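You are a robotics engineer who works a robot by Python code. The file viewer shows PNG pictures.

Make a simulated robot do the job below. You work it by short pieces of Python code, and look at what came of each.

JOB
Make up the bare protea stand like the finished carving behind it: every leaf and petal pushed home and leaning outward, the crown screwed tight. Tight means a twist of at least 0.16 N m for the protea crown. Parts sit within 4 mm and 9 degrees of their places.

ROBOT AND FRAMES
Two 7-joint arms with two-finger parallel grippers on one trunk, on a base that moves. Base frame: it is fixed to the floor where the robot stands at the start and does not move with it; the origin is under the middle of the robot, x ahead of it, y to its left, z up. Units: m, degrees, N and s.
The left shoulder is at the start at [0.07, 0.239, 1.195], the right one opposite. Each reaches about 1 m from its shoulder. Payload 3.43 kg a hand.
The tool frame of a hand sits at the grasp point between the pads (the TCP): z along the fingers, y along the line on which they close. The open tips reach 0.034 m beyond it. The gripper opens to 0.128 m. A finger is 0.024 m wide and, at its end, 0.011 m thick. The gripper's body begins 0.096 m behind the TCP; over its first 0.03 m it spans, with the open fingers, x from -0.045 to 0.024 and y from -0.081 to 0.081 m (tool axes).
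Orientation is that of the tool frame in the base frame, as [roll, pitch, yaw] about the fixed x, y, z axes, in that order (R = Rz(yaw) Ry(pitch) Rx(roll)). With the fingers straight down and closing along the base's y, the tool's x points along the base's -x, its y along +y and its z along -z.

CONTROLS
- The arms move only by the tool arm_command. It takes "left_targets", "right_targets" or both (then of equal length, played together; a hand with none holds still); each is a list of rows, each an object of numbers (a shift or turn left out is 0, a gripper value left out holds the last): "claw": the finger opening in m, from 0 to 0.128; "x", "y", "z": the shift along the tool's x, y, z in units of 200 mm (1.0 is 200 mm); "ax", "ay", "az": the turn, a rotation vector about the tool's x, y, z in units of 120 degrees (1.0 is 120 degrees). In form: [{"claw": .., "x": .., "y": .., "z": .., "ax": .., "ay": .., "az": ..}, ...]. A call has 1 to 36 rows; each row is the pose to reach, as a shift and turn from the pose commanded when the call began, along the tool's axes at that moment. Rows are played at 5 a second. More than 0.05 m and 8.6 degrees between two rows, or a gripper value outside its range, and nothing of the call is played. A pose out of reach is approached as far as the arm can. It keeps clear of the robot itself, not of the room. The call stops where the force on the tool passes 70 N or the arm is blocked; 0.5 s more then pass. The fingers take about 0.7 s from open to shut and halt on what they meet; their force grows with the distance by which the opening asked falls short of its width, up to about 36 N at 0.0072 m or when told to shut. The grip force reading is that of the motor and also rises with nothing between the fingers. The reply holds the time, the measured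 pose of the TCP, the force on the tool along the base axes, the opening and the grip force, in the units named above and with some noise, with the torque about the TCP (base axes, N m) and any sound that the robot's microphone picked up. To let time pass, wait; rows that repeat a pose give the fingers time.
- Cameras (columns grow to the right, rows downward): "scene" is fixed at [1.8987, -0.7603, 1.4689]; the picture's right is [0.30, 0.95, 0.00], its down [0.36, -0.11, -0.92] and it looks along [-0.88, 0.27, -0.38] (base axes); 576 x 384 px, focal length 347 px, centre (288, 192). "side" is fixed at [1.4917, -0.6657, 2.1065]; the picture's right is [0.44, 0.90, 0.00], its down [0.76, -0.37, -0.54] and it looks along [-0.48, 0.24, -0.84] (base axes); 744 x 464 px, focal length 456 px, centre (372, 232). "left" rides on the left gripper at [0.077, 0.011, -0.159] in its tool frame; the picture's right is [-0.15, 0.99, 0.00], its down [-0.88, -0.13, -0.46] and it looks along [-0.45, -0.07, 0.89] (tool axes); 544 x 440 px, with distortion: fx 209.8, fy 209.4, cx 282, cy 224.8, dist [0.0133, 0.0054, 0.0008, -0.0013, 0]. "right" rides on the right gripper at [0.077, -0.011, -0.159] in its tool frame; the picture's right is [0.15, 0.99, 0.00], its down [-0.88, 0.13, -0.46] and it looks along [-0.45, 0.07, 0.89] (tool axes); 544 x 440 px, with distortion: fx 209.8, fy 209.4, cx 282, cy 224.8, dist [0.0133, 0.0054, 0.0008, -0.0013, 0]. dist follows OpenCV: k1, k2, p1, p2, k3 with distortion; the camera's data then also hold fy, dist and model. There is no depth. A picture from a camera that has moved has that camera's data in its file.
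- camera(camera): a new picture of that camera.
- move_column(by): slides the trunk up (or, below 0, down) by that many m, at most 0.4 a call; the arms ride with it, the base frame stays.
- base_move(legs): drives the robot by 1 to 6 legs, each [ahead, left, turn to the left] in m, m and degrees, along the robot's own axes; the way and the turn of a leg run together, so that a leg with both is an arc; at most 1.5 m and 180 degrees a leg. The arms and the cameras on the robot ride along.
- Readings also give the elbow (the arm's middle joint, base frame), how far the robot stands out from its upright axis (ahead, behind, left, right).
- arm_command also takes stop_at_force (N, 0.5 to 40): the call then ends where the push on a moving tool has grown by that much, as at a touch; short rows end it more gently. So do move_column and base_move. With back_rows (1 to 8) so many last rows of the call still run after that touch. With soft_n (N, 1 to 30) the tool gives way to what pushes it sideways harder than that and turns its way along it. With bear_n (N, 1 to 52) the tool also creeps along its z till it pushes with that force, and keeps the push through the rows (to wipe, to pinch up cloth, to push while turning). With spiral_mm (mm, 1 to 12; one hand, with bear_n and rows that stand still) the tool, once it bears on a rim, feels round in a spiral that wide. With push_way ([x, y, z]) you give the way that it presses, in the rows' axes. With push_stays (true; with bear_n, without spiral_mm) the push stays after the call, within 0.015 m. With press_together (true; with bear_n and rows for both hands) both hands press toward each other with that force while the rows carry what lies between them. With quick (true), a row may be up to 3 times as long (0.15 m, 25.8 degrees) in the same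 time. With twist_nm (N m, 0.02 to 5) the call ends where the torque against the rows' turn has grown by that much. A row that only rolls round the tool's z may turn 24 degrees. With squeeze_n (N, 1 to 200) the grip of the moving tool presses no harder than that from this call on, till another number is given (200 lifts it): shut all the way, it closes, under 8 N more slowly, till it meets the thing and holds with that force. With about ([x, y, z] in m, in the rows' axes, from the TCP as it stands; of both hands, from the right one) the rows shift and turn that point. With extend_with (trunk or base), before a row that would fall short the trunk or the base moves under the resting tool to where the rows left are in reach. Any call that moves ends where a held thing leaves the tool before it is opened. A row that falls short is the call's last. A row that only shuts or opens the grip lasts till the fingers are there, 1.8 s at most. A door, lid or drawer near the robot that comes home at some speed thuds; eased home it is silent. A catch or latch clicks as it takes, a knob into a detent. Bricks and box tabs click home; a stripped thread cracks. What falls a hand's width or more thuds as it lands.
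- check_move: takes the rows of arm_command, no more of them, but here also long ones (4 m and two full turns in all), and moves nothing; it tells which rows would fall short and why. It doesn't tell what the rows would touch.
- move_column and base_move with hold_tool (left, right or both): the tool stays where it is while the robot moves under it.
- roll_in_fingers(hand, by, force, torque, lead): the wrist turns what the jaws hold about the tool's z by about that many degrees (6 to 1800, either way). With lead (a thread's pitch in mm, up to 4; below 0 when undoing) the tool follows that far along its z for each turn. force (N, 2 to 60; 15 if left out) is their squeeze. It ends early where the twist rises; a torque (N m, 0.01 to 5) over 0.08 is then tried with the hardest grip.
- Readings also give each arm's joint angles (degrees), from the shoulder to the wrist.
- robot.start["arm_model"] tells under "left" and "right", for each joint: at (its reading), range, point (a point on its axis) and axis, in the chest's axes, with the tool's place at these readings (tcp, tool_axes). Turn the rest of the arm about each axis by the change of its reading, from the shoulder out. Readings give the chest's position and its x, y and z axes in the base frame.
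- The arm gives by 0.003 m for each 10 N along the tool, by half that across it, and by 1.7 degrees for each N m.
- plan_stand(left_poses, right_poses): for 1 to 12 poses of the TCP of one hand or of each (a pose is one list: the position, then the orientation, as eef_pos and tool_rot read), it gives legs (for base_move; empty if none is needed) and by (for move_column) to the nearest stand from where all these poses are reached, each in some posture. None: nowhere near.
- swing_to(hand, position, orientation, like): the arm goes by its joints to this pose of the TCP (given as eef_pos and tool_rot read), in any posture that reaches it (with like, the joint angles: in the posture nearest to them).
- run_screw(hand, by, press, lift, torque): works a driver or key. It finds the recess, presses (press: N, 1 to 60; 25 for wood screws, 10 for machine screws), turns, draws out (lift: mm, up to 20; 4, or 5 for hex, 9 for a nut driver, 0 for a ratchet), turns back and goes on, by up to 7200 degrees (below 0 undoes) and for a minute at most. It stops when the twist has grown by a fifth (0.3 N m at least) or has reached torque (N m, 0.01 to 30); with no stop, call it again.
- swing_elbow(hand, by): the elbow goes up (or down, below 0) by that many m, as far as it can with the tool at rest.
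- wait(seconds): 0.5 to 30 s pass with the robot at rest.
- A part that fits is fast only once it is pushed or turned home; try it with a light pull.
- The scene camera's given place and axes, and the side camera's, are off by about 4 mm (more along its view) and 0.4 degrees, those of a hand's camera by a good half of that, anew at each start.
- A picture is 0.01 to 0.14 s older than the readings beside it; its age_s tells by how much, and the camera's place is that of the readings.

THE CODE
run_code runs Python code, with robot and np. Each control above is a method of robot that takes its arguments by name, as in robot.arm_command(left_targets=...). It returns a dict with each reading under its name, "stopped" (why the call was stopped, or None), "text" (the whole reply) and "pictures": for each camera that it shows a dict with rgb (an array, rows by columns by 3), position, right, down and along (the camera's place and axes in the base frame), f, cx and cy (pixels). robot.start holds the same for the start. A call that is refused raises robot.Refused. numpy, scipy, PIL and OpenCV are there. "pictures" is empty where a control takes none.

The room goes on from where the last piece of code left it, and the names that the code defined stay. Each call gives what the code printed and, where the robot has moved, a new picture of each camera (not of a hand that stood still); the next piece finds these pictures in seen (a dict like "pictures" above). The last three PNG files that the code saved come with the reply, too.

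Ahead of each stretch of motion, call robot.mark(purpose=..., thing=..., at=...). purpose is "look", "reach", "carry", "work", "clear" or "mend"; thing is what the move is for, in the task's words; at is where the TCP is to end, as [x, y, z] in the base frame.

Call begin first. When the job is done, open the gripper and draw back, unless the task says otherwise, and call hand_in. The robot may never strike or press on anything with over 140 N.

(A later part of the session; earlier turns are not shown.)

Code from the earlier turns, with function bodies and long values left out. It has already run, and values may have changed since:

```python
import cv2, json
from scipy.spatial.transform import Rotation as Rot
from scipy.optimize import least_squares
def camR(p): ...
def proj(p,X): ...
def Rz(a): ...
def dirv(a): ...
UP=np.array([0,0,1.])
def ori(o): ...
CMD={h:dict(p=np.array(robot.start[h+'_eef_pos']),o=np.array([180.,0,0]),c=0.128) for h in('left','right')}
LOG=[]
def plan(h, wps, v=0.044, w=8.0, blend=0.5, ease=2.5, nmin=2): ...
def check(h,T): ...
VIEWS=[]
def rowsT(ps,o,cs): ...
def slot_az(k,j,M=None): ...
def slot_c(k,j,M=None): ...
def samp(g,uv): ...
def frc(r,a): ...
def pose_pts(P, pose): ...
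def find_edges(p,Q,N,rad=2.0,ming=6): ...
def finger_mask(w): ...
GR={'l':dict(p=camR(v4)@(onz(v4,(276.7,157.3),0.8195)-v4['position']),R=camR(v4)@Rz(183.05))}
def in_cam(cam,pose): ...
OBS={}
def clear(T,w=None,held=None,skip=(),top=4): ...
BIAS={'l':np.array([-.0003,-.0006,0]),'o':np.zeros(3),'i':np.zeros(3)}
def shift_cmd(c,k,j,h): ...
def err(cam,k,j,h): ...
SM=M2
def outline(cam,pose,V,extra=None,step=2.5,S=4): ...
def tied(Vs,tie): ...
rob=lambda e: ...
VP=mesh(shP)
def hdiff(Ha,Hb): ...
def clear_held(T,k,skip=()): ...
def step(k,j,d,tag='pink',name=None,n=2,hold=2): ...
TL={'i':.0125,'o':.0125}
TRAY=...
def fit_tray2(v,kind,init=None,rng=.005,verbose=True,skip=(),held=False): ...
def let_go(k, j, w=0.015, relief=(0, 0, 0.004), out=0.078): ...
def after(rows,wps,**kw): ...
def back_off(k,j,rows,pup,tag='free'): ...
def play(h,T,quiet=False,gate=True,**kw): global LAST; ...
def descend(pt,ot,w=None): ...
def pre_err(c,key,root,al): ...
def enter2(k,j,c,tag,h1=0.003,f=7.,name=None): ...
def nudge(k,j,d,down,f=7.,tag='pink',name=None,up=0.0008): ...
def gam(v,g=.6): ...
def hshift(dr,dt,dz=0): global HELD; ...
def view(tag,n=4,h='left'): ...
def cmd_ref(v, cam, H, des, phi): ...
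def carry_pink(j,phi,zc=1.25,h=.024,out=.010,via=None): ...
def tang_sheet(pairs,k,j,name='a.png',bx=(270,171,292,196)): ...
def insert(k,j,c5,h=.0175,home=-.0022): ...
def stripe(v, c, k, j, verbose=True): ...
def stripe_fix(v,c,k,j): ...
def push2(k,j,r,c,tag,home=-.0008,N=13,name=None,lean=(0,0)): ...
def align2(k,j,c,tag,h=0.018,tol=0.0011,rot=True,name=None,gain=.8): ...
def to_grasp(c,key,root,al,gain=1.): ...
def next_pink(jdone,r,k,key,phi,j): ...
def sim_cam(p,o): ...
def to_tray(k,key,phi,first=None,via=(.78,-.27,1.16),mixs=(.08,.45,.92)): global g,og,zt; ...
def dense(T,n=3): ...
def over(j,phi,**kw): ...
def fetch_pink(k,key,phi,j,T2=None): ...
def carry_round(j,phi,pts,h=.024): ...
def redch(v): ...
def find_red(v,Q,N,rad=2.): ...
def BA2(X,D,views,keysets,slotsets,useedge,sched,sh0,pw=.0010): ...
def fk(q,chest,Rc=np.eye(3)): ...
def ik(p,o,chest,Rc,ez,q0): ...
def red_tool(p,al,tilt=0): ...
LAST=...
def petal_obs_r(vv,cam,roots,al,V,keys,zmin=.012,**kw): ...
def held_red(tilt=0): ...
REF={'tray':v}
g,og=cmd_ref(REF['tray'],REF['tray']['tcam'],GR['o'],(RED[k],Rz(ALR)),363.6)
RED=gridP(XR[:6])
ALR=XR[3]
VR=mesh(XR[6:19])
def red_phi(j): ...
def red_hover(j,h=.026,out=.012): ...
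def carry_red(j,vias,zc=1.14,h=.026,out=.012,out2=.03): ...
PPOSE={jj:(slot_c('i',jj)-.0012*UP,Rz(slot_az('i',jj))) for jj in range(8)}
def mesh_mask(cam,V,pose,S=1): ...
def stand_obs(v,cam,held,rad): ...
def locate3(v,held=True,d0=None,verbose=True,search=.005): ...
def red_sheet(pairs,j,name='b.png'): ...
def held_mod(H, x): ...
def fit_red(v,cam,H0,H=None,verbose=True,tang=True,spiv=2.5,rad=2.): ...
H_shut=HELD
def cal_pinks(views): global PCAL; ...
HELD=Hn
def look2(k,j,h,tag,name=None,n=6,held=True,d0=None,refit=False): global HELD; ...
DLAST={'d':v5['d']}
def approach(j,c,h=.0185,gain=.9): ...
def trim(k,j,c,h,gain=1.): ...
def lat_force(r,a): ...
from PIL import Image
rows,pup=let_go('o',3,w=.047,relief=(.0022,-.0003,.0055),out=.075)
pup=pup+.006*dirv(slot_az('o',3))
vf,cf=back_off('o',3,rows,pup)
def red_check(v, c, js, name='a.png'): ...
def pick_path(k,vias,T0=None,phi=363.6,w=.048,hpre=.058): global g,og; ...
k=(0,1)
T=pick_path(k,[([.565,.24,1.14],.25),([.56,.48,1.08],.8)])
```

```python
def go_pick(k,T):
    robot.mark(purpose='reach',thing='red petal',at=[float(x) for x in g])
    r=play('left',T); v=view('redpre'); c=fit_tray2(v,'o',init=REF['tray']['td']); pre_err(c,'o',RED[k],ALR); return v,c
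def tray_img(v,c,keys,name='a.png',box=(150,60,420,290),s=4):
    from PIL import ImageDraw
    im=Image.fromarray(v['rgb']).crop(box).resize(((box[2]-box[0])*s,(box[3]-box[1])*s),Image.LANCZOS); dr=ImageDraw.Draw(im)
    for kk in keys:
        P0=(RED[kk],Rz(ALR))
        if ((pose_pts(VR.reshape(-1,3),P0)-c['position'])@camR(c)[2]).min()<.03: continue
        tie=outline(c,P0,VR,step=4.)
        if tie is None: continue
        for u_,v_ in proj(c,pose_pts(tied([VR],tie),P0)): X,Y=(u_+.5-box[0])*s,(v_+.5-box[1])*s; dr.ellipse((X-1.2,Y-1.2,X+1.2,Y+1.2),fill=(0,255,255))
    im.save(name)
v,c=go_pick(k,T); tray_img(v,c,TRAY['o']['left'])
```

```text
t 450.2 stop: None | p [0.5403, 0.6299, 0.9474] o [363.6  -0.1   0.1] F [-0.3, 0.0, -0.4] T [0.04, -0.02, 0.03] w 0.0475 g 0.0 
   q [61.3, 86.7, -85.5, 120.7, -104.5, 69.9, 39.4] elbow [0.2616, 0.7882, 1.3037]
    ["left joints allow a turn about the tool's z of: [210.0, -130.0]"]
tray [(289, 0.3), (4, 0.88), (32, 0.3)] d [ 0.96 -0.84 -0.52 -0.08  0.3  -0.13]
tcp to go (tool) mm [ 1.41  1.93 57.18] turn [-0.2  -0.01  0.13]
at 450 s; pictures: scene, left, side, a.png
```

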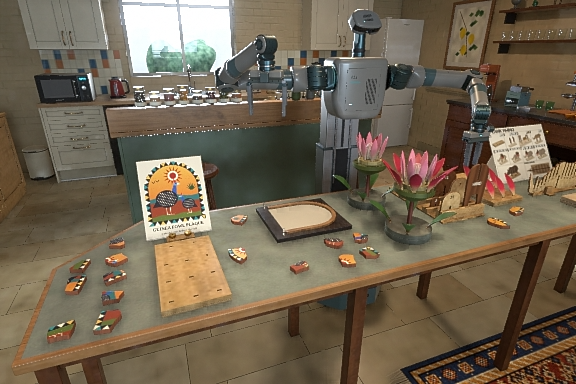

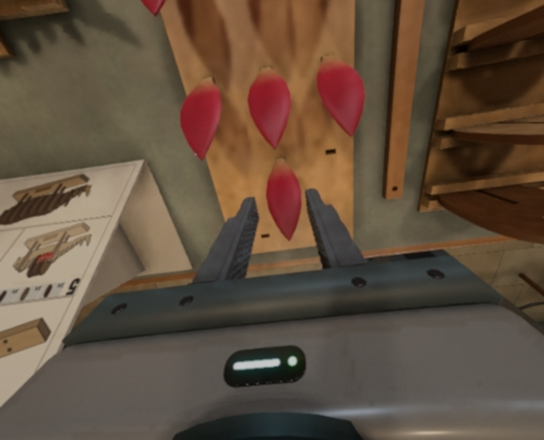

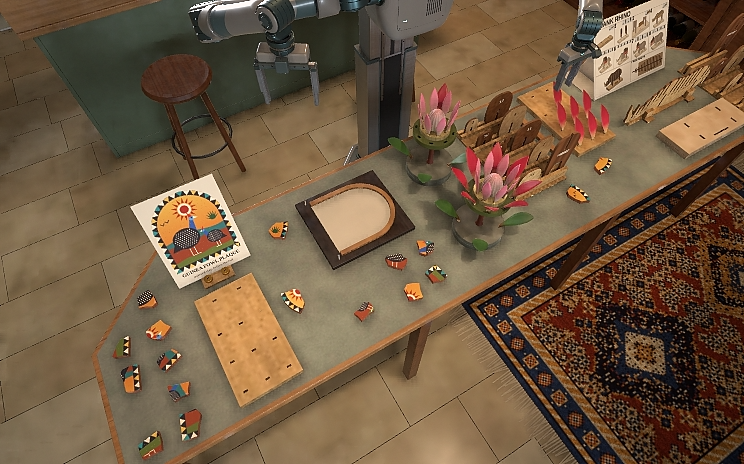

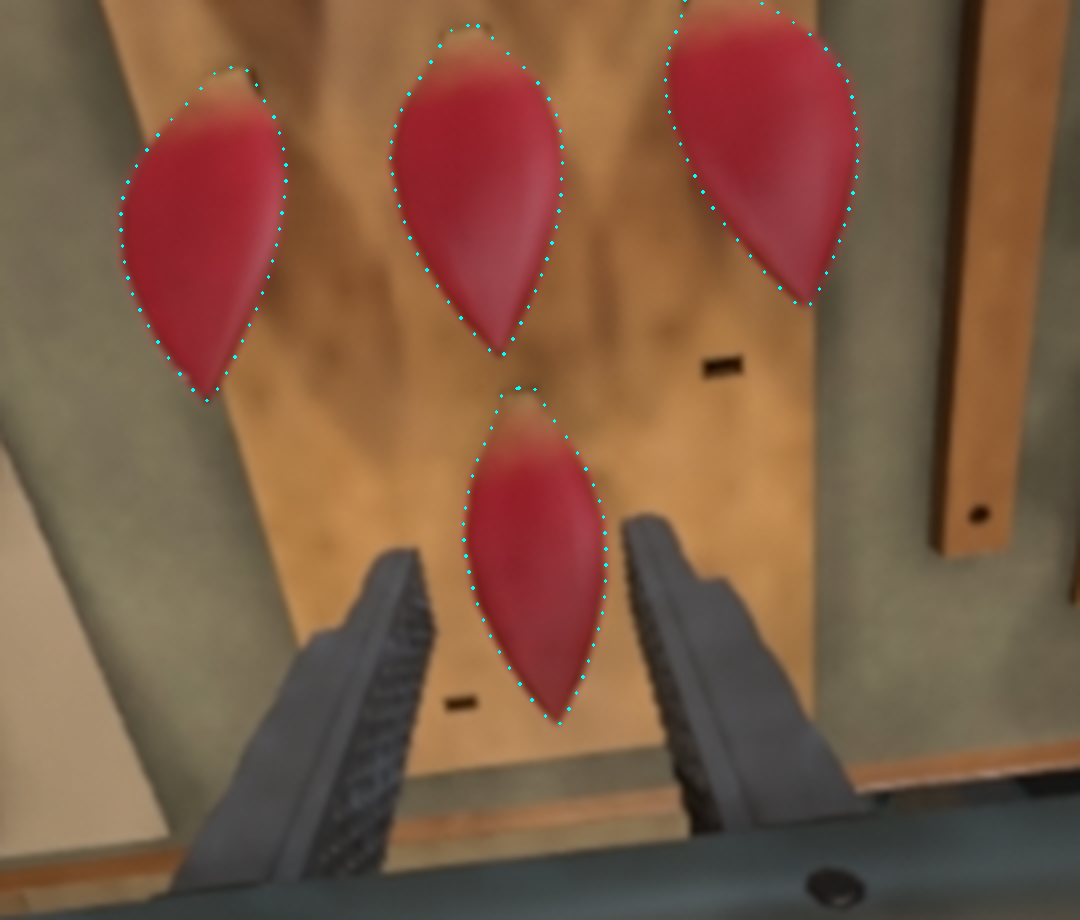

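```python
def grab(k,c,gain=.7):
    global HELD,H_shut
    pt,ot=to_grasp(c,'o',RED[k],ALR,gain=gain); r=play('left',descend(pt,ot),quiet=True); print('down',r['stopped'],r['left_force'])
    v2=view('redat'); c2=fit_tray2(v2,'o',init=c_td[0]); e=pre_err(c2,'o',RED[k],ALR)
    if r['stopped'] or np.abs(e[:2]).max()>.003 or abs(e[2])>.003: print('NOT SHUT'); return v2,c2
    REF['tray']=v2
    o=CMD['left']['o']; pt=CMD['left']['p']+ori(o)@np.array([e[0] if abs(e[0])>.001 else 0,e[1],e[2] if abs(e[2])>.001 else 0])
    r=play('left',rowsT([pt]*2,o,[0,0]),gate=False)
    v3=view('redshut'); c3=fit_tray2(v3,'o',init=v2['td'],rng=0); HELD=in_cam(c3,(RED[k],Rz(ALR))); H_shut=HELD; hdiff(HELD,GR['o'])
    return v3,c3
c_td=[v['td']]
v3,c3=grab(k,c); tray_img(v3,c3,TRAY['o']['left'])
```

```text
down None [0.5, 0.5, -0.4]
tray [(362, 0.35), (4, 1.15), (19, 0.26)] d [-0.15 -0.48 -0.2  -0.18  0.21 -0.03]
tcp to go (tool) mm [-2.02  0.63 -1.82] turn [-0.17 -0.02  0.17]
t 452.6 stop: None | p [0.5432, 0.6285, 0.8894] o [363.6  -0.4  -0.1] F [1.9, -0.3, 0.1] T [0.06, -0.1, 0.02] w 0.0395 g 36.3 
   q [57.8, 82.8, -90.4, 116.3, -109.7, 62.9, 41.1] elbow [0.2856, 0.7826, 1.2869]
    ["left joints allow a turn about the tool's z of: [210.0, -130.0]"]
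tray [(332, 0.4), (2, 0.96), (20, 0.33)] d [-0.19 -0.68  1.46 -0.06  0.05 -0.09]
  dH (rad,tan,up) mm [ 1.37 -0.17 -0.32] deg [-0.14 -0.3   0.16]
at 453 s; pictures: scene, left, side, a.png
```

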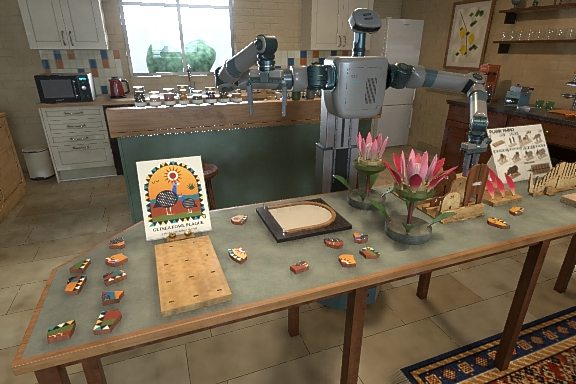

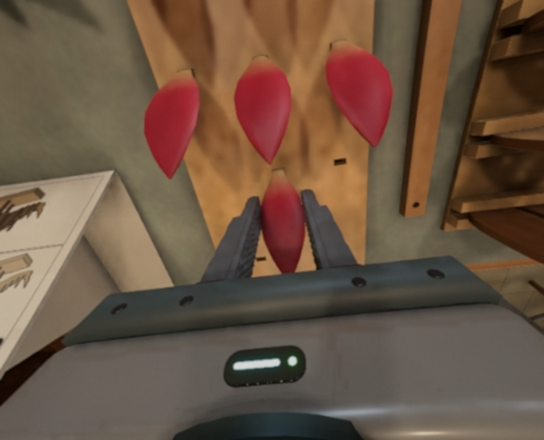

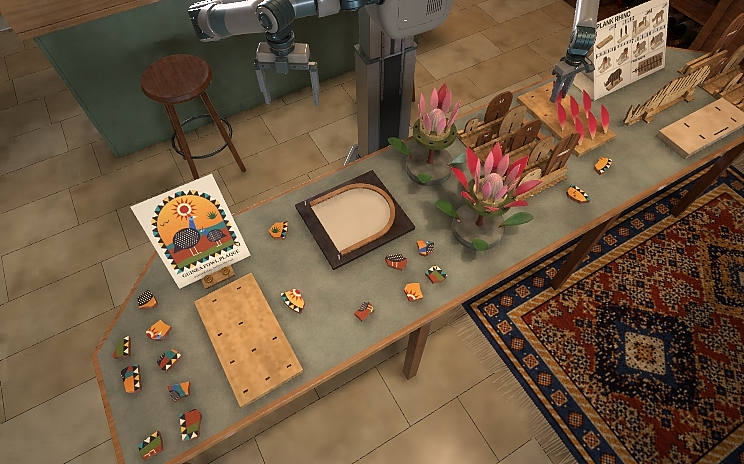

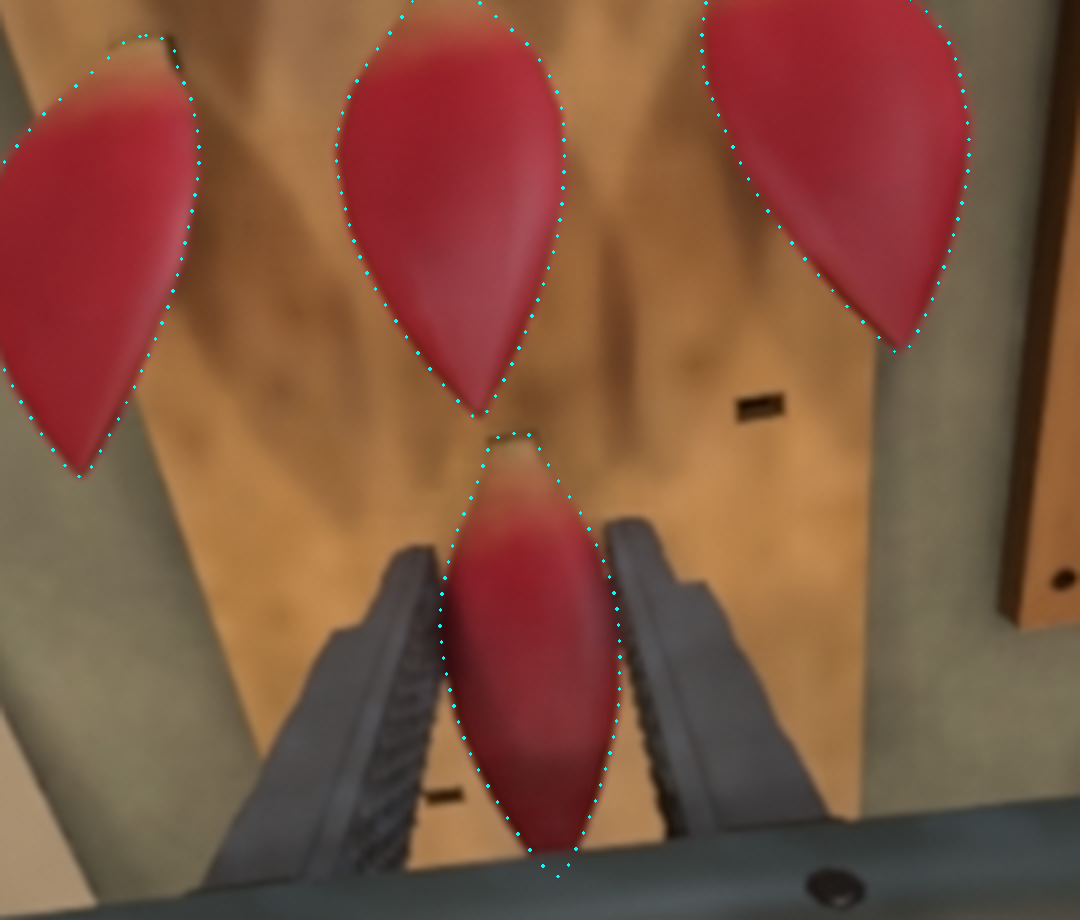

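```python
def lift_rows(r=None):
    p=CMD['left']['p']; o=CMD['left']['o']; F=np.array((r or LAST)['left_force']); rel=np.r_[np.clip(F[:2]*.0003,-.001,.001),0]
    return rowsT([p+rel+z*UP for z in (.003,.009,.017,.03,.05,.075)],o,[0]*6)
def carry_path(j,vias,zc=1.14,h=.026,out=.007,out2=.022,zl=.13):
    T0=lift_rows(); a=slot_az('o',j); pt,ot=red_hover(j,h,out); o0=CMD['left']['o']; mix=lambda f_:o0+(ot-o0)*f_
    wps=[(CMD['left']['p']+zl*UP,o0,0)]+[(np.array(p),mix(f_),0) for p,f_ in vias]+[(np.r_[(pt+out2*dirv(a))[:2],zc],ot,0),(pt+.012*UP+.004*dirv(a),ot,0),(pt,ot,0)]
    # start the planned part from rest at the lift's start height and drop its first, slow rows so that the speed runs on
    T1=after(T0[:4],wps); T1=T1[T1[:,2]-T0[3,2]>.008] if T1[0,2]-T0[3,2]<=.008 else T1
    return np.r_[T0[:4],T1]
def vet(T,k=None,extra=()):
    sk=((f'red{k}',) if k else ())+tuple(extra); D=dense(T); print(len(T),'rows;',check('left',T)); clear(D,w=.04,top=5,skip=sk); clear_held(D,'o',skip=('stand',)+sk)
j=4
T=carry_path(j,[([.565,.46,1.11],0),([.555,.24,1.18],0),([.478,.10,1.195],.5)],zc=1.17)
print(T.round(3)); vet(T,k)
```

```text
[[  0.54    0.625   0.896 363.864  -0.355   0.007   0.   ]
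 [  0.54    0.625   0.902 363.864  -0.355   0.007   0.   ]
 [  0.54    0.625   0.91  363.864  -0.355   0.007   0.   ]
 [  0.54    0.625   0.923 363.864  -0.355   0.007   0.   ]
 [  0.54    0.625   0.935 363.864  -0.355   0.007   0.   ]
 [  0.54    0.625   0.959 363.864  -0.355   0.007   0.   ]
 [  0.54    0.622   0.996 363.864  -0.355   0.007   0.   ]
 [  0.543   0.601   1.032 363.864  -0.355   0.007   0.   ]
 [  0.549   0.565   1.054 363.864  -0.355   0.007   0.   ]
 [  0.554   0.528   1.074 363.864  -0.355   0.007   0.   ]
 [  0.559   0.49    1.093 363.864  -0.355   0.007   0.   ]
 [  0.561   0.451   1.11  363.864  -0.355   0.007   0.   ]
 [  0.562   0.411   1.125 363.864  -0.355   0.007   0.   ]
 [  0.561   0.37    1.139 363.864  -0.355   0.007   0.   ]
 [  0.559   0.33    1.151 363.864  -0.355   0.007   0.   ]
 [  0.556   0.289   1.164 363.863  -0.356   0.009   0.   ]
 [  0.548   0.249   1.174 363.86   -0.363   0.02    0.   ]
 [  0.535   0.209   1.182 363.854  -0.376   0.041   0.   ]
 [  0.517   0.17    1.187 363.845  -0.394   0.07    0.   ]
 [  0.497   0.133   1.191 363.836  -0.415   0.105   0.   ]
 [  0.482   0.093   1.19  363.824  -0.442   0.147   0.   ]
 [  0.475   0.052   1.182 363.809  -0.474   0.199   0.   ]
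 [  0.474   0.014   1.166 363.794  -0.506   0.251   0.   ]
 [  0.482   0.005   1.132 363.791  -0.513   0.263   0.   ]
 [  0.489   0.006   1.109 363.791  -0.513   0.263   0.   ]
 [  0.493   0.006   1.097 363.791  -0.513   0.263   0.   ]]
26 rows; every row is in reach
clearance mm [('i4/finger', 23), ('i3/finger', 23), ('o3/finger', 25), ('red(1, 1)/finger', 46), ('red(1, 0)/finger', 49)]
part clearance mm [('i4', 21), ('i3', 22), ('o3', 24)]
at 453 s; pictures: scene, side
```

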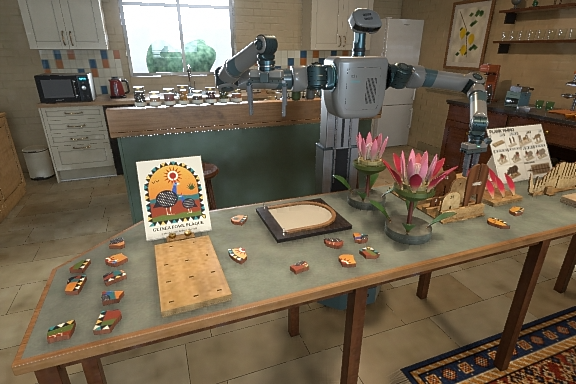

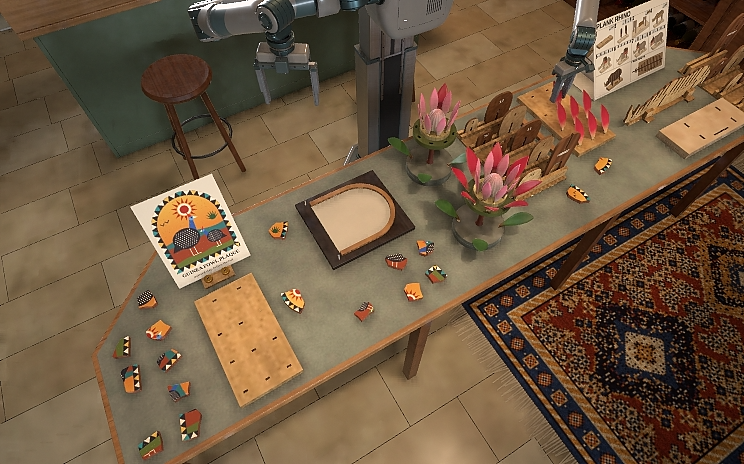

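```python
def do_carry(k,j,T,tag='red'):
    global HELD
    pt=T[-1,:3]; robot.mark(purpose='carry',thing='red petal',at=[float(x) for x in pt])
    r=play('left',T)
    if k in TRAY['o']['left']: TRAY['o']['left'].remove(k); TRAY['o']['slots'][k]=RED[k]; OBS.pop(f'red{k}',None)
    v=view(tag,6); c=locate3(v); DLAST['d']=v['d']; HELD=fit_red(v,c,H_shut); hdiff(HELD,H_shut); err(c,'o',j,.026); red_sheet([(v,c)],j); return v,c
v5,c5=do_carry(k,j,T)
```

```text
t 458.9 stop: None | p [0.4913, 0.0071, 1.0964] o [363.6  -0.4   0. ] F [0.0, -0.3, -0.7] T [-0.01, 0.03, 0.0] w 0.0395 g 36.3 
   q [89.2, -3.3, -89.0, 120.7, -90.7, 91.4, 126.8] elbow [0.647, 0.3095, 1.325]
    ["left joints allow a turn about the tool's z of: [290.0, -40.0]"]
stand: slot pts 31 med 0.08 pink pts 168 med 0.27 b [-0.15  0.13] d [-2.    0.42 -0.13 -0.13  0.22 -0.1 ]
  red 55 med 0.2 tang 5 [ 0.1 -0.1 -0.1  0.   0.2] x [ 0.55 -0.17  0.48  0.35  2.16 -0.28] tip moved [-1.84  0.37  1.6 ]
  dH (rad,tan,up) mm [-1.36  0.29  1.59] deg [ 0.35  2.16 -0.28]
  to go (rad,tan,up) mm [-8.69 -1.54 -3.04] turn [-0.45 -2.1   0.23]
at 459 s; pictures: scene, left, side, x.png, b.png
```

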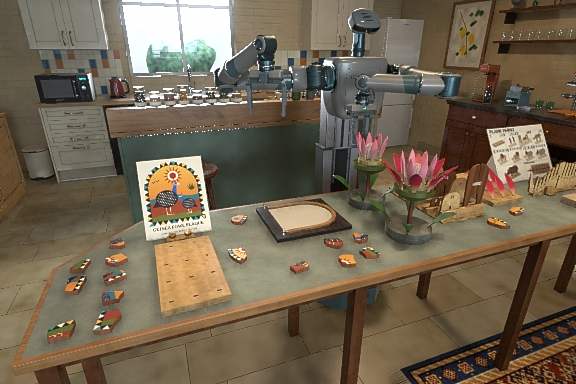

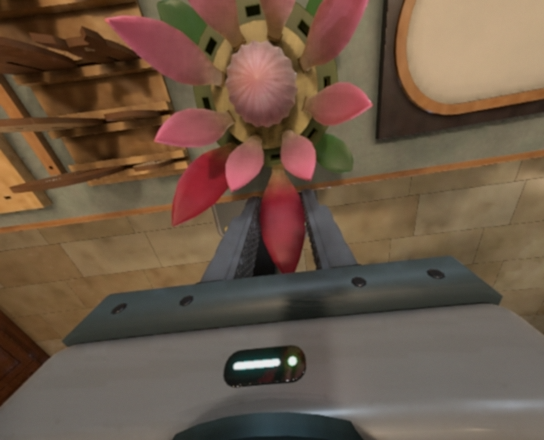

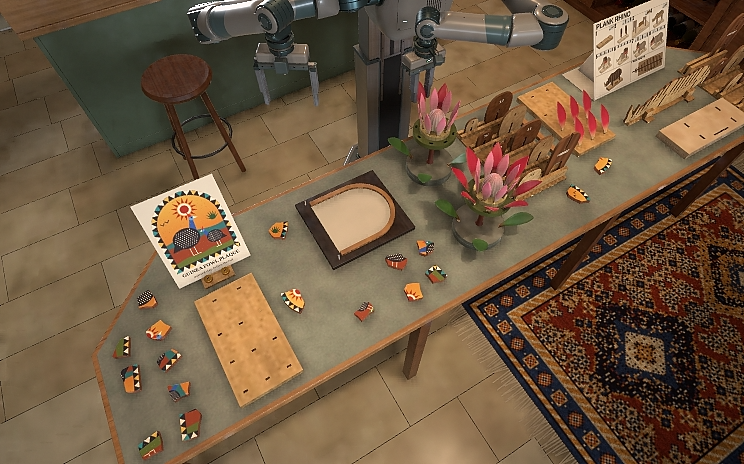

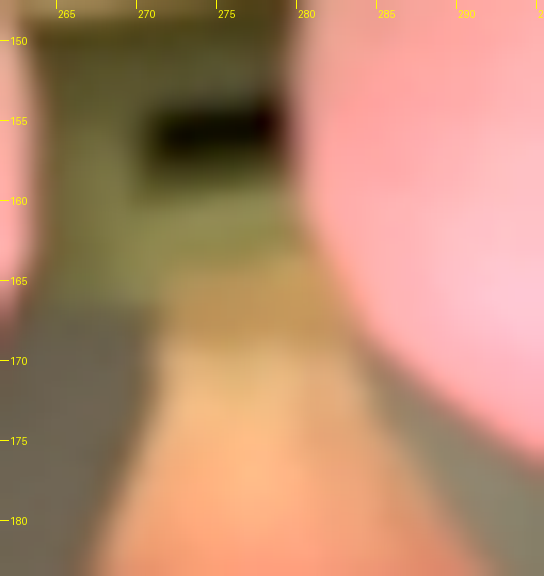

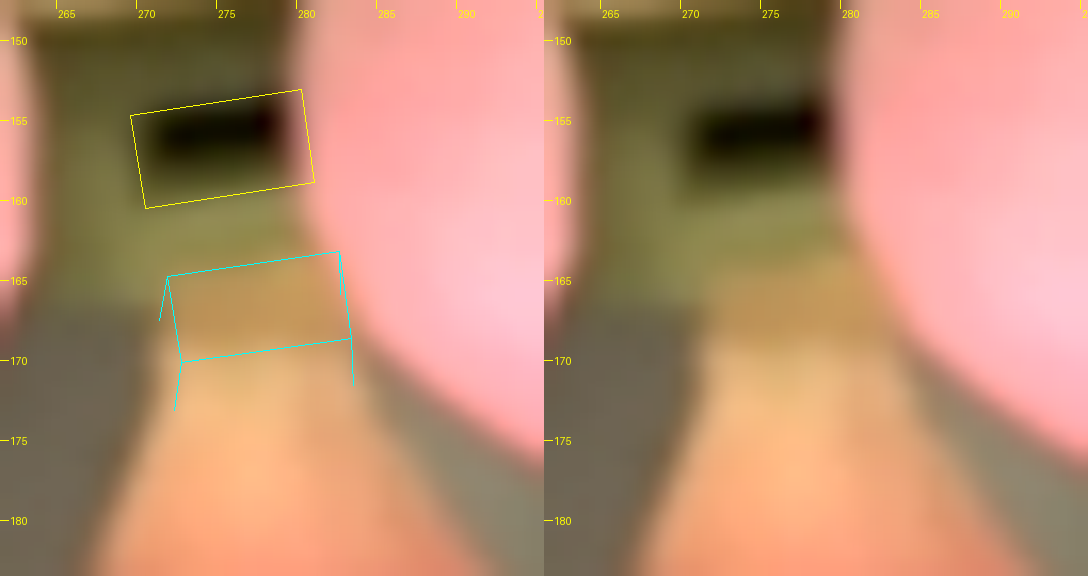

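```python
hshift(-.1,-.25); H5=HELD
r=approach(j,c5); frc(r,slot_az('o',j))
v6,c6=look2('o',j,.0185,'red')
Hn=fit_red(v6,c6,H_shut); hdiff(Hn,H5)
red_sheet([(v6,c6)],j)
```

```text
F(rad,tan,up) [-0.2  0.5 -0.3] T [-0.02  0.03 -0.01]
stand: slot pts 42 med 0.09 pink pts 172 med 0.29 b [-0.14  0.14] d [-1.87 -0.02 -0.12 -0.08  0.37 -0.06]
  red 37 med 0.18 tang 0 [] x [ 0.3   0.22  0.22  0.06 -0.56 -0.01] tip moved [ 0.93  0.3  -0.06]
  to go (rad,tan,up) mm [-0.1   0.45  0.68] turn [-0.03  0.03 -0.21]
  red 39 med 0.22 tang 7 [-0.  -0.  -0.   0.   0.1  0.1  0. ] x [ 0.43 -0.09  0.44  0.52  2.21 -0.35] tip moved [-2.01  0.66  1.59]
  dH (rad,tan,up) mm [-0.06  0.5  -0.02] deg [ 0.16  0.05 -0.06]
at 460 s; pictures: scene, left, side, x.png, b.png
```

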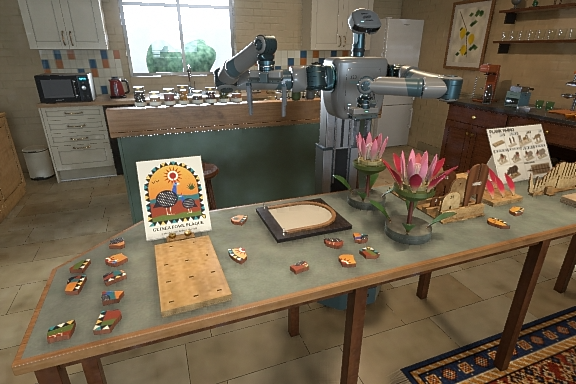

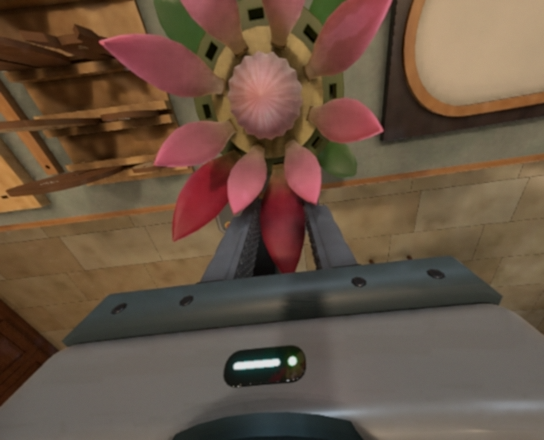

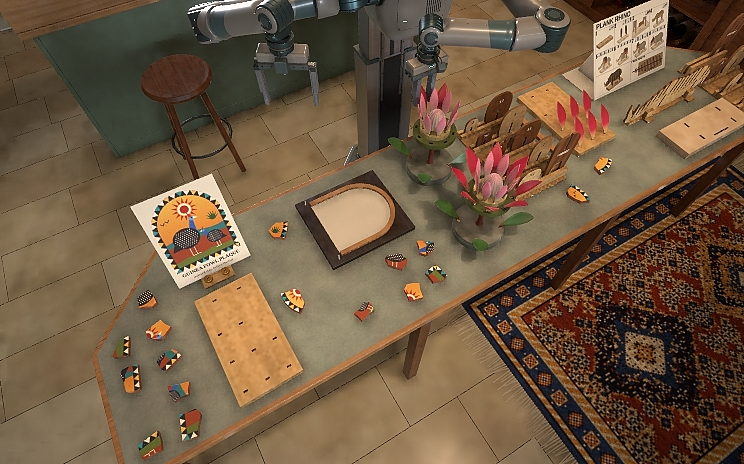

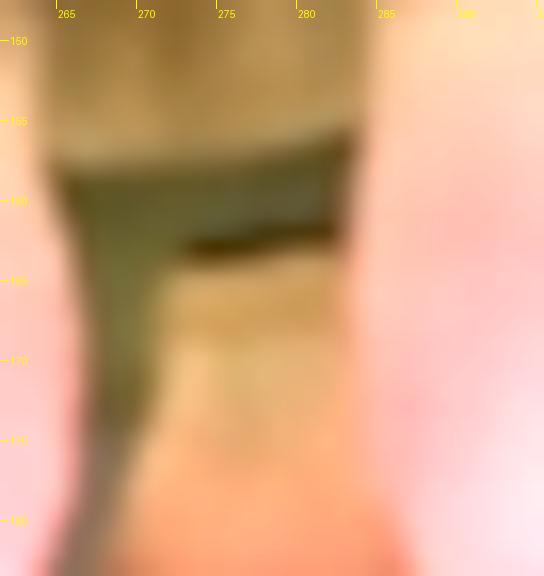

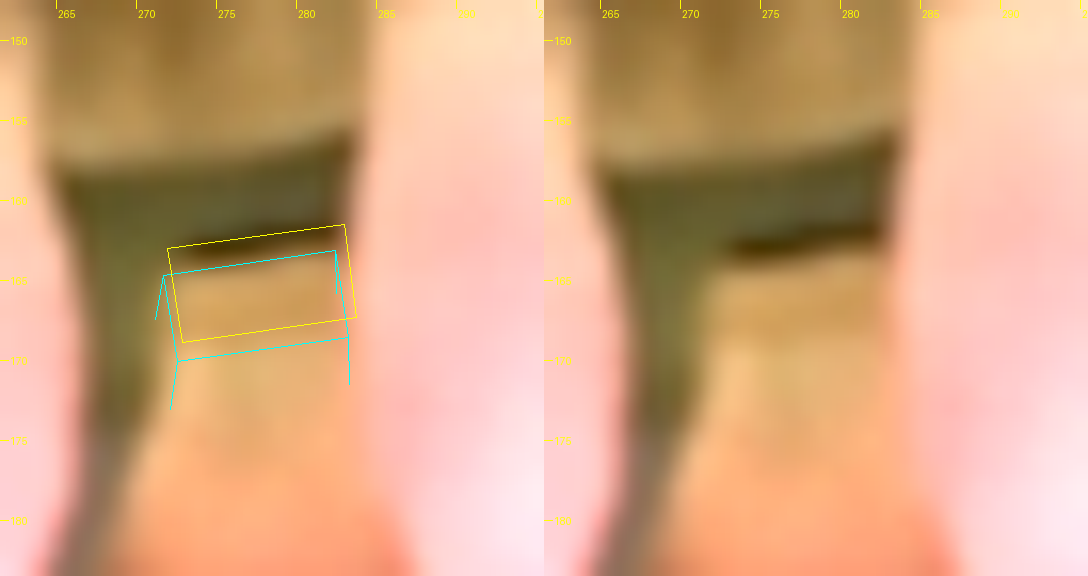

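```python
robot.mark(purpose='work',thing='red petal',at=[float(x) for x in shift_cmd(c6,'o',j,-.0025)])
r,v7,c7=enter2('o',j,c6,'red',h1=.004,f=3.)
red_sheet([(v7,c7)],j)
```

```text
enter: stopped in row 5 ( F(rad,tan,up) [ 0.4 -0.6 -0.8] T [-0.01 -0.05 -0.03]
stand: slot pts 44 med 0.09 pink pts 173 med 0.25 b [-0.13  0.13] d [-1.95 -0.6   0.75 -0.18  0.31 -0.02]
  red 35 med 0.19 tang 0 [] x [ 0.29  0.19  0.23  0.08 -0.71 -0.03] tip moved [ 1.09  0.29 -0.12]
  to go (rad,tan,up) mm [  1.3    0.38 -12.14] turn [-0.04  0.09 -0.25]
at 462 s; pictures: scene, left, side, x.png, b.png
```

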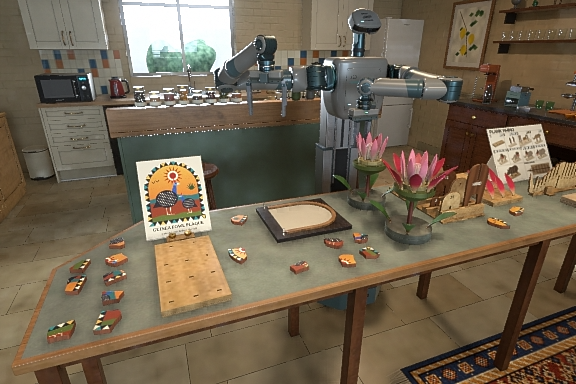

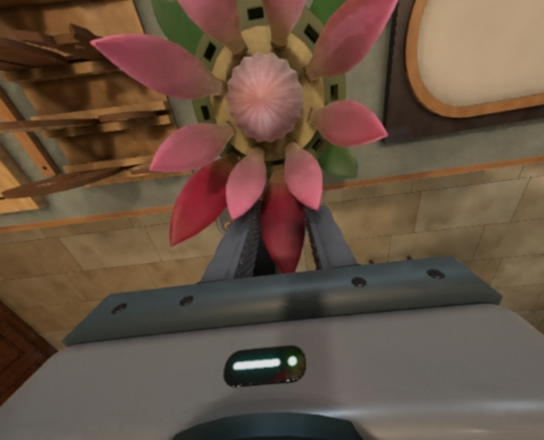

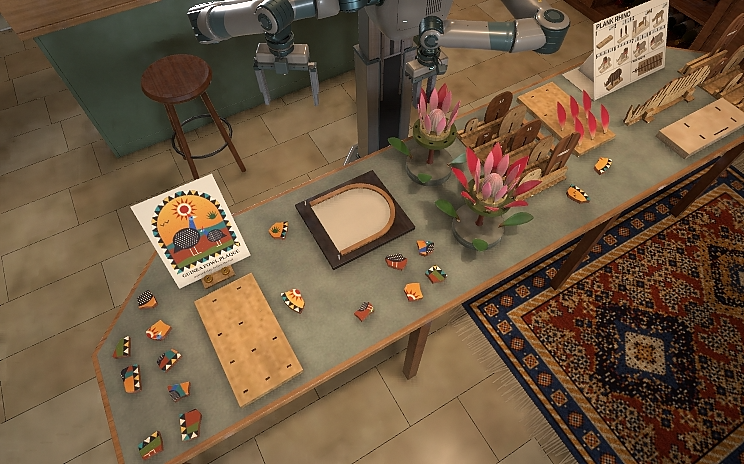

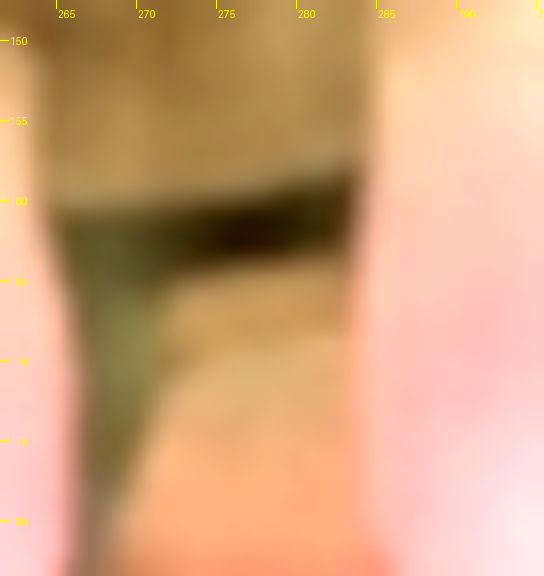

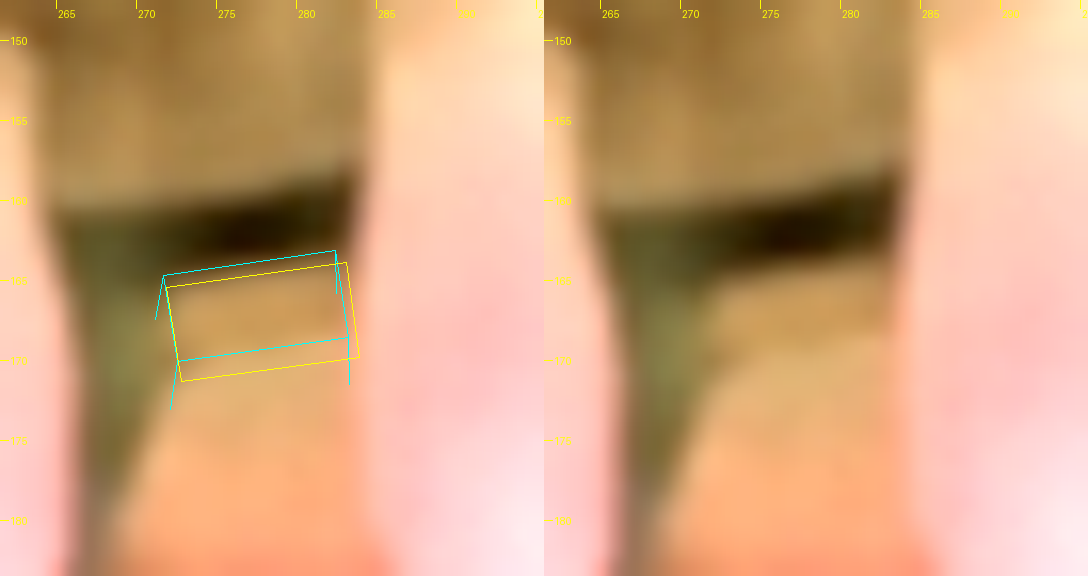

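```python
print(r['stopped']); print(r['left_eef_pos'],CMD['left']); print(v6['cmd'], LOG[-2]['left_eef_pos']); print(TL, BIAS)
Hn=fit_red(v7,c7,H_shut,tang=False); hdiff(Hn,H5)
Hn6=fit_red(v6,c6,H_shut,tang=False); hdiff(Hn,Hn6)
```

```text
stopped in row 5 (left hand): the force on the tool changed by as much as was asked; the commanded pose now lies on the row's line, as far along as the tool got
[0.5042, 0.0075, 1.0806] {'p': array([0.5034, 0.0067, 1.0806]), 'o': array([364.0264,   1.585 ,  -0.1987]), 'c': np.float64(0.0)}
{'p': array([0.5033, 0.0072, 1.0878]), 'o': array([364.0264,   1.585 ,  -0.1987]), 'c': np.float64(0.0)} [0.5036, 0.0088, 1.0843]
{'i': 0.0128, 'o': 0.0128} {'l': array([-0.0003, -0.0008,  0.    ]), 'o': array([0.0003, 0.    , 0.    ]), 'i': array([0., 0., 0.])}
  red 36 med 0.18 tang 0 [] x [ 0.42 -0.25  0.4   0.16 -0.46 -0.16] tip moved [0.93 0.01 0.17]
  dH (rad,tan,up) mm [ 2.34 -0.06 -1.33] deg [-0.19 -2.62  0.12]
  red 40 med 0.19 tang 0 [] x [ 0.46 -0.19  0.41  0.19 -0.55 -0.18] tip moved [1.08 0.11 0.13]
  dH (rad,tan,up) mm [-0.13 -0.09  0.04] deg [-0.03  0.09  0.01]
at 462 s; pictures: none, as the robot has not moved
```

```python
r,v7,c7=nudge('o',j,[.0009,.0002],.008,f=4.,tag='red',up=0.)
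red_sheet([(v7,c7)],j)
```

```text
nudge: stopped in row 5 ( F(rad,tan,up) [-0.  -0.7 -0.1] T [-0.02  0.03  0.  ]
stand: slot pts 45 med 0.1 pink pts 175 med 0.3 b [-0.1   0.17] d [-1.17  0.31 -0.73 -0.11  0.24 -0.03]
  red 37 med 0.21 tang 0 [] x [ 0.24  0.18  0.21 -0.04 -0.11  0.05] tip moved [0.36 0.1  0.16]
  to go (rad,tan,up) mm [ -0.25   0.31 -11.62] turn [-0.07 -0.06 -0.26]
at 463 s; pictures: scene, side, x.png, b.png
```

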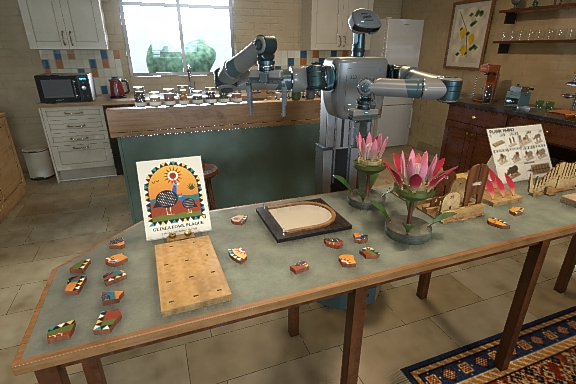

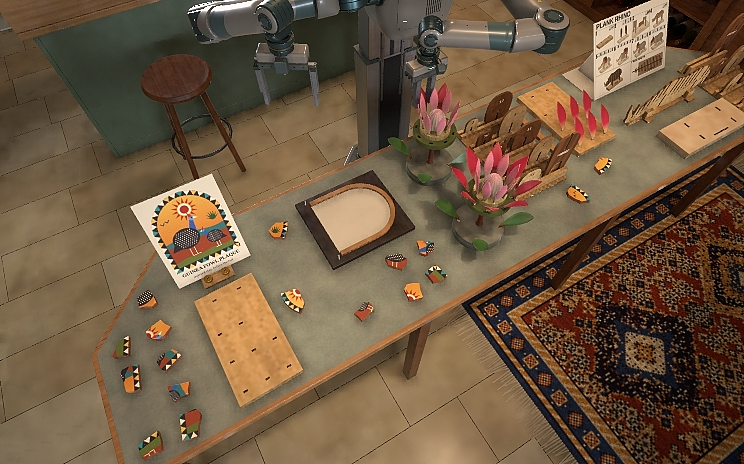

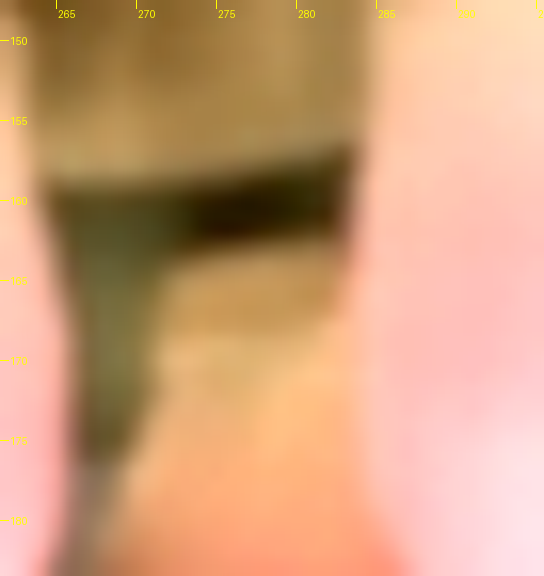

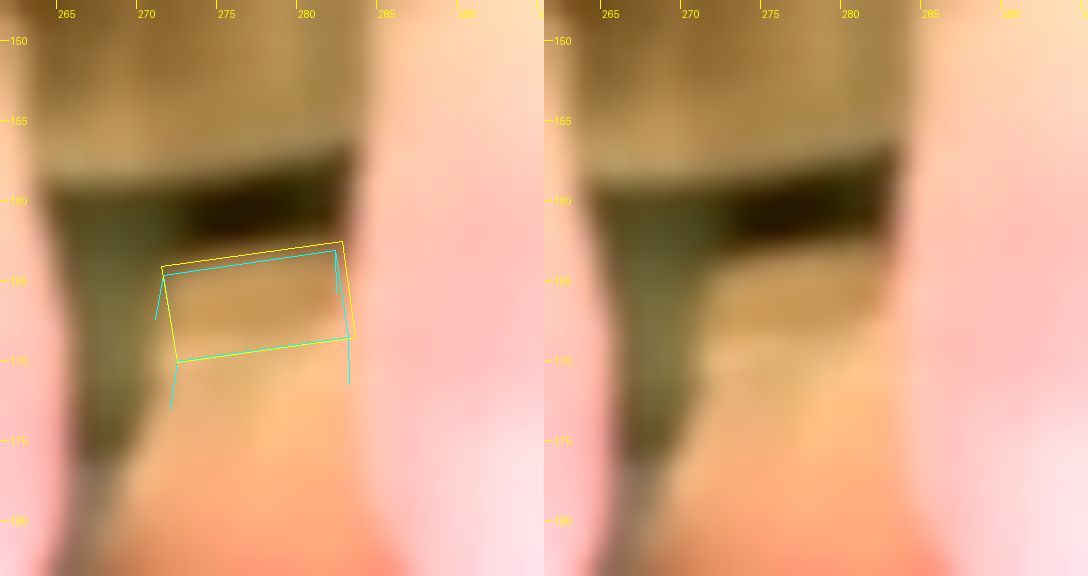

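```python
for x in LOG[-20:]:
    print(x['time'],x['left_eef_pos'],x['left_force'],x['left_wrist_torque'],x['left_grip_width'],(x['stopped'] or '')[:20])
print(type(VIEWS), len(VIEWS))
vs=list(VIEWS.items())[-20:] if isinstance(VIEWS,dict) else list(enumerate(VIEWS))[-20:]
for n_,x in vs: print(n_,x.get('tag'),x.get('w'),'H' in x, 'fit' in x, x['cmd']['p'].round(4) if 'cmd' in x else '')
```

```text
417.6 [0.6647, 0.0502, 1.1745] [-0.9, 0.1, 0.9] [0.02, 0.02, 0.02] 0.0146 
420.5 [0.7382, -0.3312, 1.1783] [0.1, 0.5, -0.1] [0.01, -0.01, 0.01] 0.0477 
427.2 [0.5255, 0.5654, 1.1782] [0.7, 0.7, -0.1] [0.02, -0.02, 0.01] 0.0477 
429.3 [0.5475, 0.5626, 0.9475] [0.5, -0.1, 0.3] [0.0, 0.01, 0.01] 0.0477 
431.7 [0.5459, 0.5629, 0.8879] [0.2, 0.3, -1.2] [-0.01, 0.04, -0.03] 0.0477 
432.5 [0.5458, 0.5632, 0.888] [1.2, -0.8, 0.9] [0.01, 0.0, -0.04] 0.0395 
434.4 [0.5445, 0.562, 0.9902] [-0.6, 0.1, 0.3] [0.0, 0.01, 0.02] 0.0395 
438.8 [0.5154, 0.079, 1.0936] [0.9, -0.1, 0.2] [-0.03, -0.03, 0.0] 0.0395 
439.8 [0.5239, 0.0758, 1.0881] [-0.1, 0.6, -0.3] [0.04, -0.01, 0.01] 0.0395 
440.7 [0.5242, 0.0742, 1.086] [0.5, -0.2, 0.6] [0.0, -0.02, 0.0] 0.0395 
442.2 [0.5237, 0.074, 1.0748] [0.9, -0.4, 0.0] [-0.05, -0.07, 0.03] 0.0395 
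443.6 [0.5239, 0.0732, 1.0658] [-4.5, 5.7, 17.8] [0.21, 0.06, 0.05] 0.0395 
445.5 [0.5209, 0.0764, 1.1403] [0.0, -0.1, 1.2] [-0.04, 0.02, 0.02] 0.0475 
450.2 [0.5403, 0.6299, 0.9474] [-0.3, 0.0, -0.4] [0.04, -0.02, 0.03] 0.0475 
451.8 [0.5439, 0.6284, 0.8878] [0.5, 0.5, -0.4] [-0.03, 0.0, 0.01] 0.0475 
452.6 [0.5432, 0.6285, 0.8894] [1.9, -0.3, 0.1] [0.06, -0.1, 0.02] 0.0395 
458.9 [0.4913, 0.0071, 1.0964] [0.0, -0.3, -0.7] [-0.01, 0.03, 0.0] 0.0395 
460.0 [0.5036, 0.0088, 1.0843] [0.2, -0.5, -0.3] [0.02, -0.03, -0.01] 0.0395 
461.5 [0.5042, 0.0075, 1.0806] [-0.4, 0.6, -0.8] [0.01, 0.05, -0.03] 0.0395 stopped in row 5 (le
463.0 [0.5028, 0.0084, 1.0791] [0.0, 0.7, -0.1] [0.02, -0.03, 0.0] 0.0395 stopped in row 5 (le
<class 'list'> 167
147 pink 0.0043 False True [0.6494 0.0434 1.0896]
148 free 0.0146 False True [0.6658 0.0521 1.1724]
149 red far 0.0477 False False [0.5255 0.5654 1.1782]
150 red hover 0.0477 False False [0.5456 0.5628 0.9491]
151 red pre 0.0477 False False [0.545  0.5616 0.891 ]
152 shut 0.0395 False False [0.545  0.5613 0.891 ]
153 lifted 0.0395 False False [0.545  0.5613 0.991 ]
154 red over 0.0395 False True [0.5157 0.0784 1.0957]
155 red 0.0395 True True [0.5232 0.0741 1.0904]
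156 red 0.0395 True True [0.5231 0.0723 1.0885]
157 red 0.0395 True True [0.5227 0.0721 1.0763]
158 red 0.0395 True True [0.525  0.0701 1.0622]
159 free 0.0475 False True [0.5187 0.0756 1.1427]
160 redpre 0.0475 False False [0.5403 0.6272 0.9485]
161 redat 0.0475 False False [0.5414 0.6258 0.8911]
162 redshut 0.0395 False False [0.5394 0.625  0.8929]
163 red 0.0395 False True [0.4932 0.006  1.0973]
164 red 0.0395 True True [0.5033 0.0072 1.0878]
165 red 0.0395 True True [0.5034 0.0067 1.0806]
166 red 0.0395 True True [0.5025 0.0065 1.0791]
at 463 s; pictures: none, as the robot has not moved
```

```python
r,v7,c7=step('o',j,[0,0,-.0035],tag='red',n=2,hold=2)
print(r['text'])
red_sheet([(v7,c7)],j)
```

```text
step: None [ 0.53 -0.84  0.25] F(rad,tan,up) [ 0.9 -0.8  0.1] T [-0.06 -0.02 -0.04]
stand: slot pts 45 med 0.11 pink pts 174 med 0.29 b [-0.14  0.17] d [-1.06  0.43 -0.96 -0.21  0.14  0.01]
  red 35 med 0.18 tang 0 [] x [ 0.22  0.15  0.2  -0.06 -0.08  0.05] tip moved [0.3  0.06 0.16]
  to go (rad,tan,up) mm [ 0.07  0.29 -8.57] turn [-0.07  0.01 -0.26]
time: 463.9
left_eef_pos: [0.5037, 0.0088, 1.0763]
left_tool_rot: [-179.7, 1.7, 4.0]
left_force: [-0.9, 0.7, 0.1]
left_mean force: [-0.58, 0.81, 0.25]
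left_wrist_torque: [0.06, 0.02, -0.04]
left_grip_width: 0.0395
left_grasp_force: 36.2
left_joint angles: [87.0, -2.0, -90.4, 118.4, -91.4, 90.4, 123.7]
left_elbow: [0.6432, 0.3212, 1.3078]
right_eef_pos: [0.4859, -0.4238, 1.2425]
right_tool_rot: [179.8, -0.2, 151.0]
right_force: [0.3, 0.5, 0.2]
right_mean force: [0.17, 0.15, 0.07]
right_wrist_torque: [0.0, -0.06, -0.04]
right_grip_width: 0.1282
right_grasp_force: 0.1
right_joint angles: [105.8, 97.2, -77.0, 123.8, -74.8, 114.6, -120.5]
right_elbow: [0.2028, -0.5465, 1.3305]
left joints allow a turn about the tool's z of: [290.0, -50.0]
trunk travel left (down, up): [-0.811, 0.129]
robot x, y, heading: [0.1474, 0.1215, 0.6]
stands out: [0.574, 0.299, 0.299, 0.743]
chest position: [0.1541, 0.1181, 1.3302]
chest axes: [[0.9999, 0.013, -0.0026], [-0.013, 0.9999, 0.0025], [0.0026, -0.0024, 1.0]]
at 464 s; pictures: scene, left, side, x.png, b.png
```

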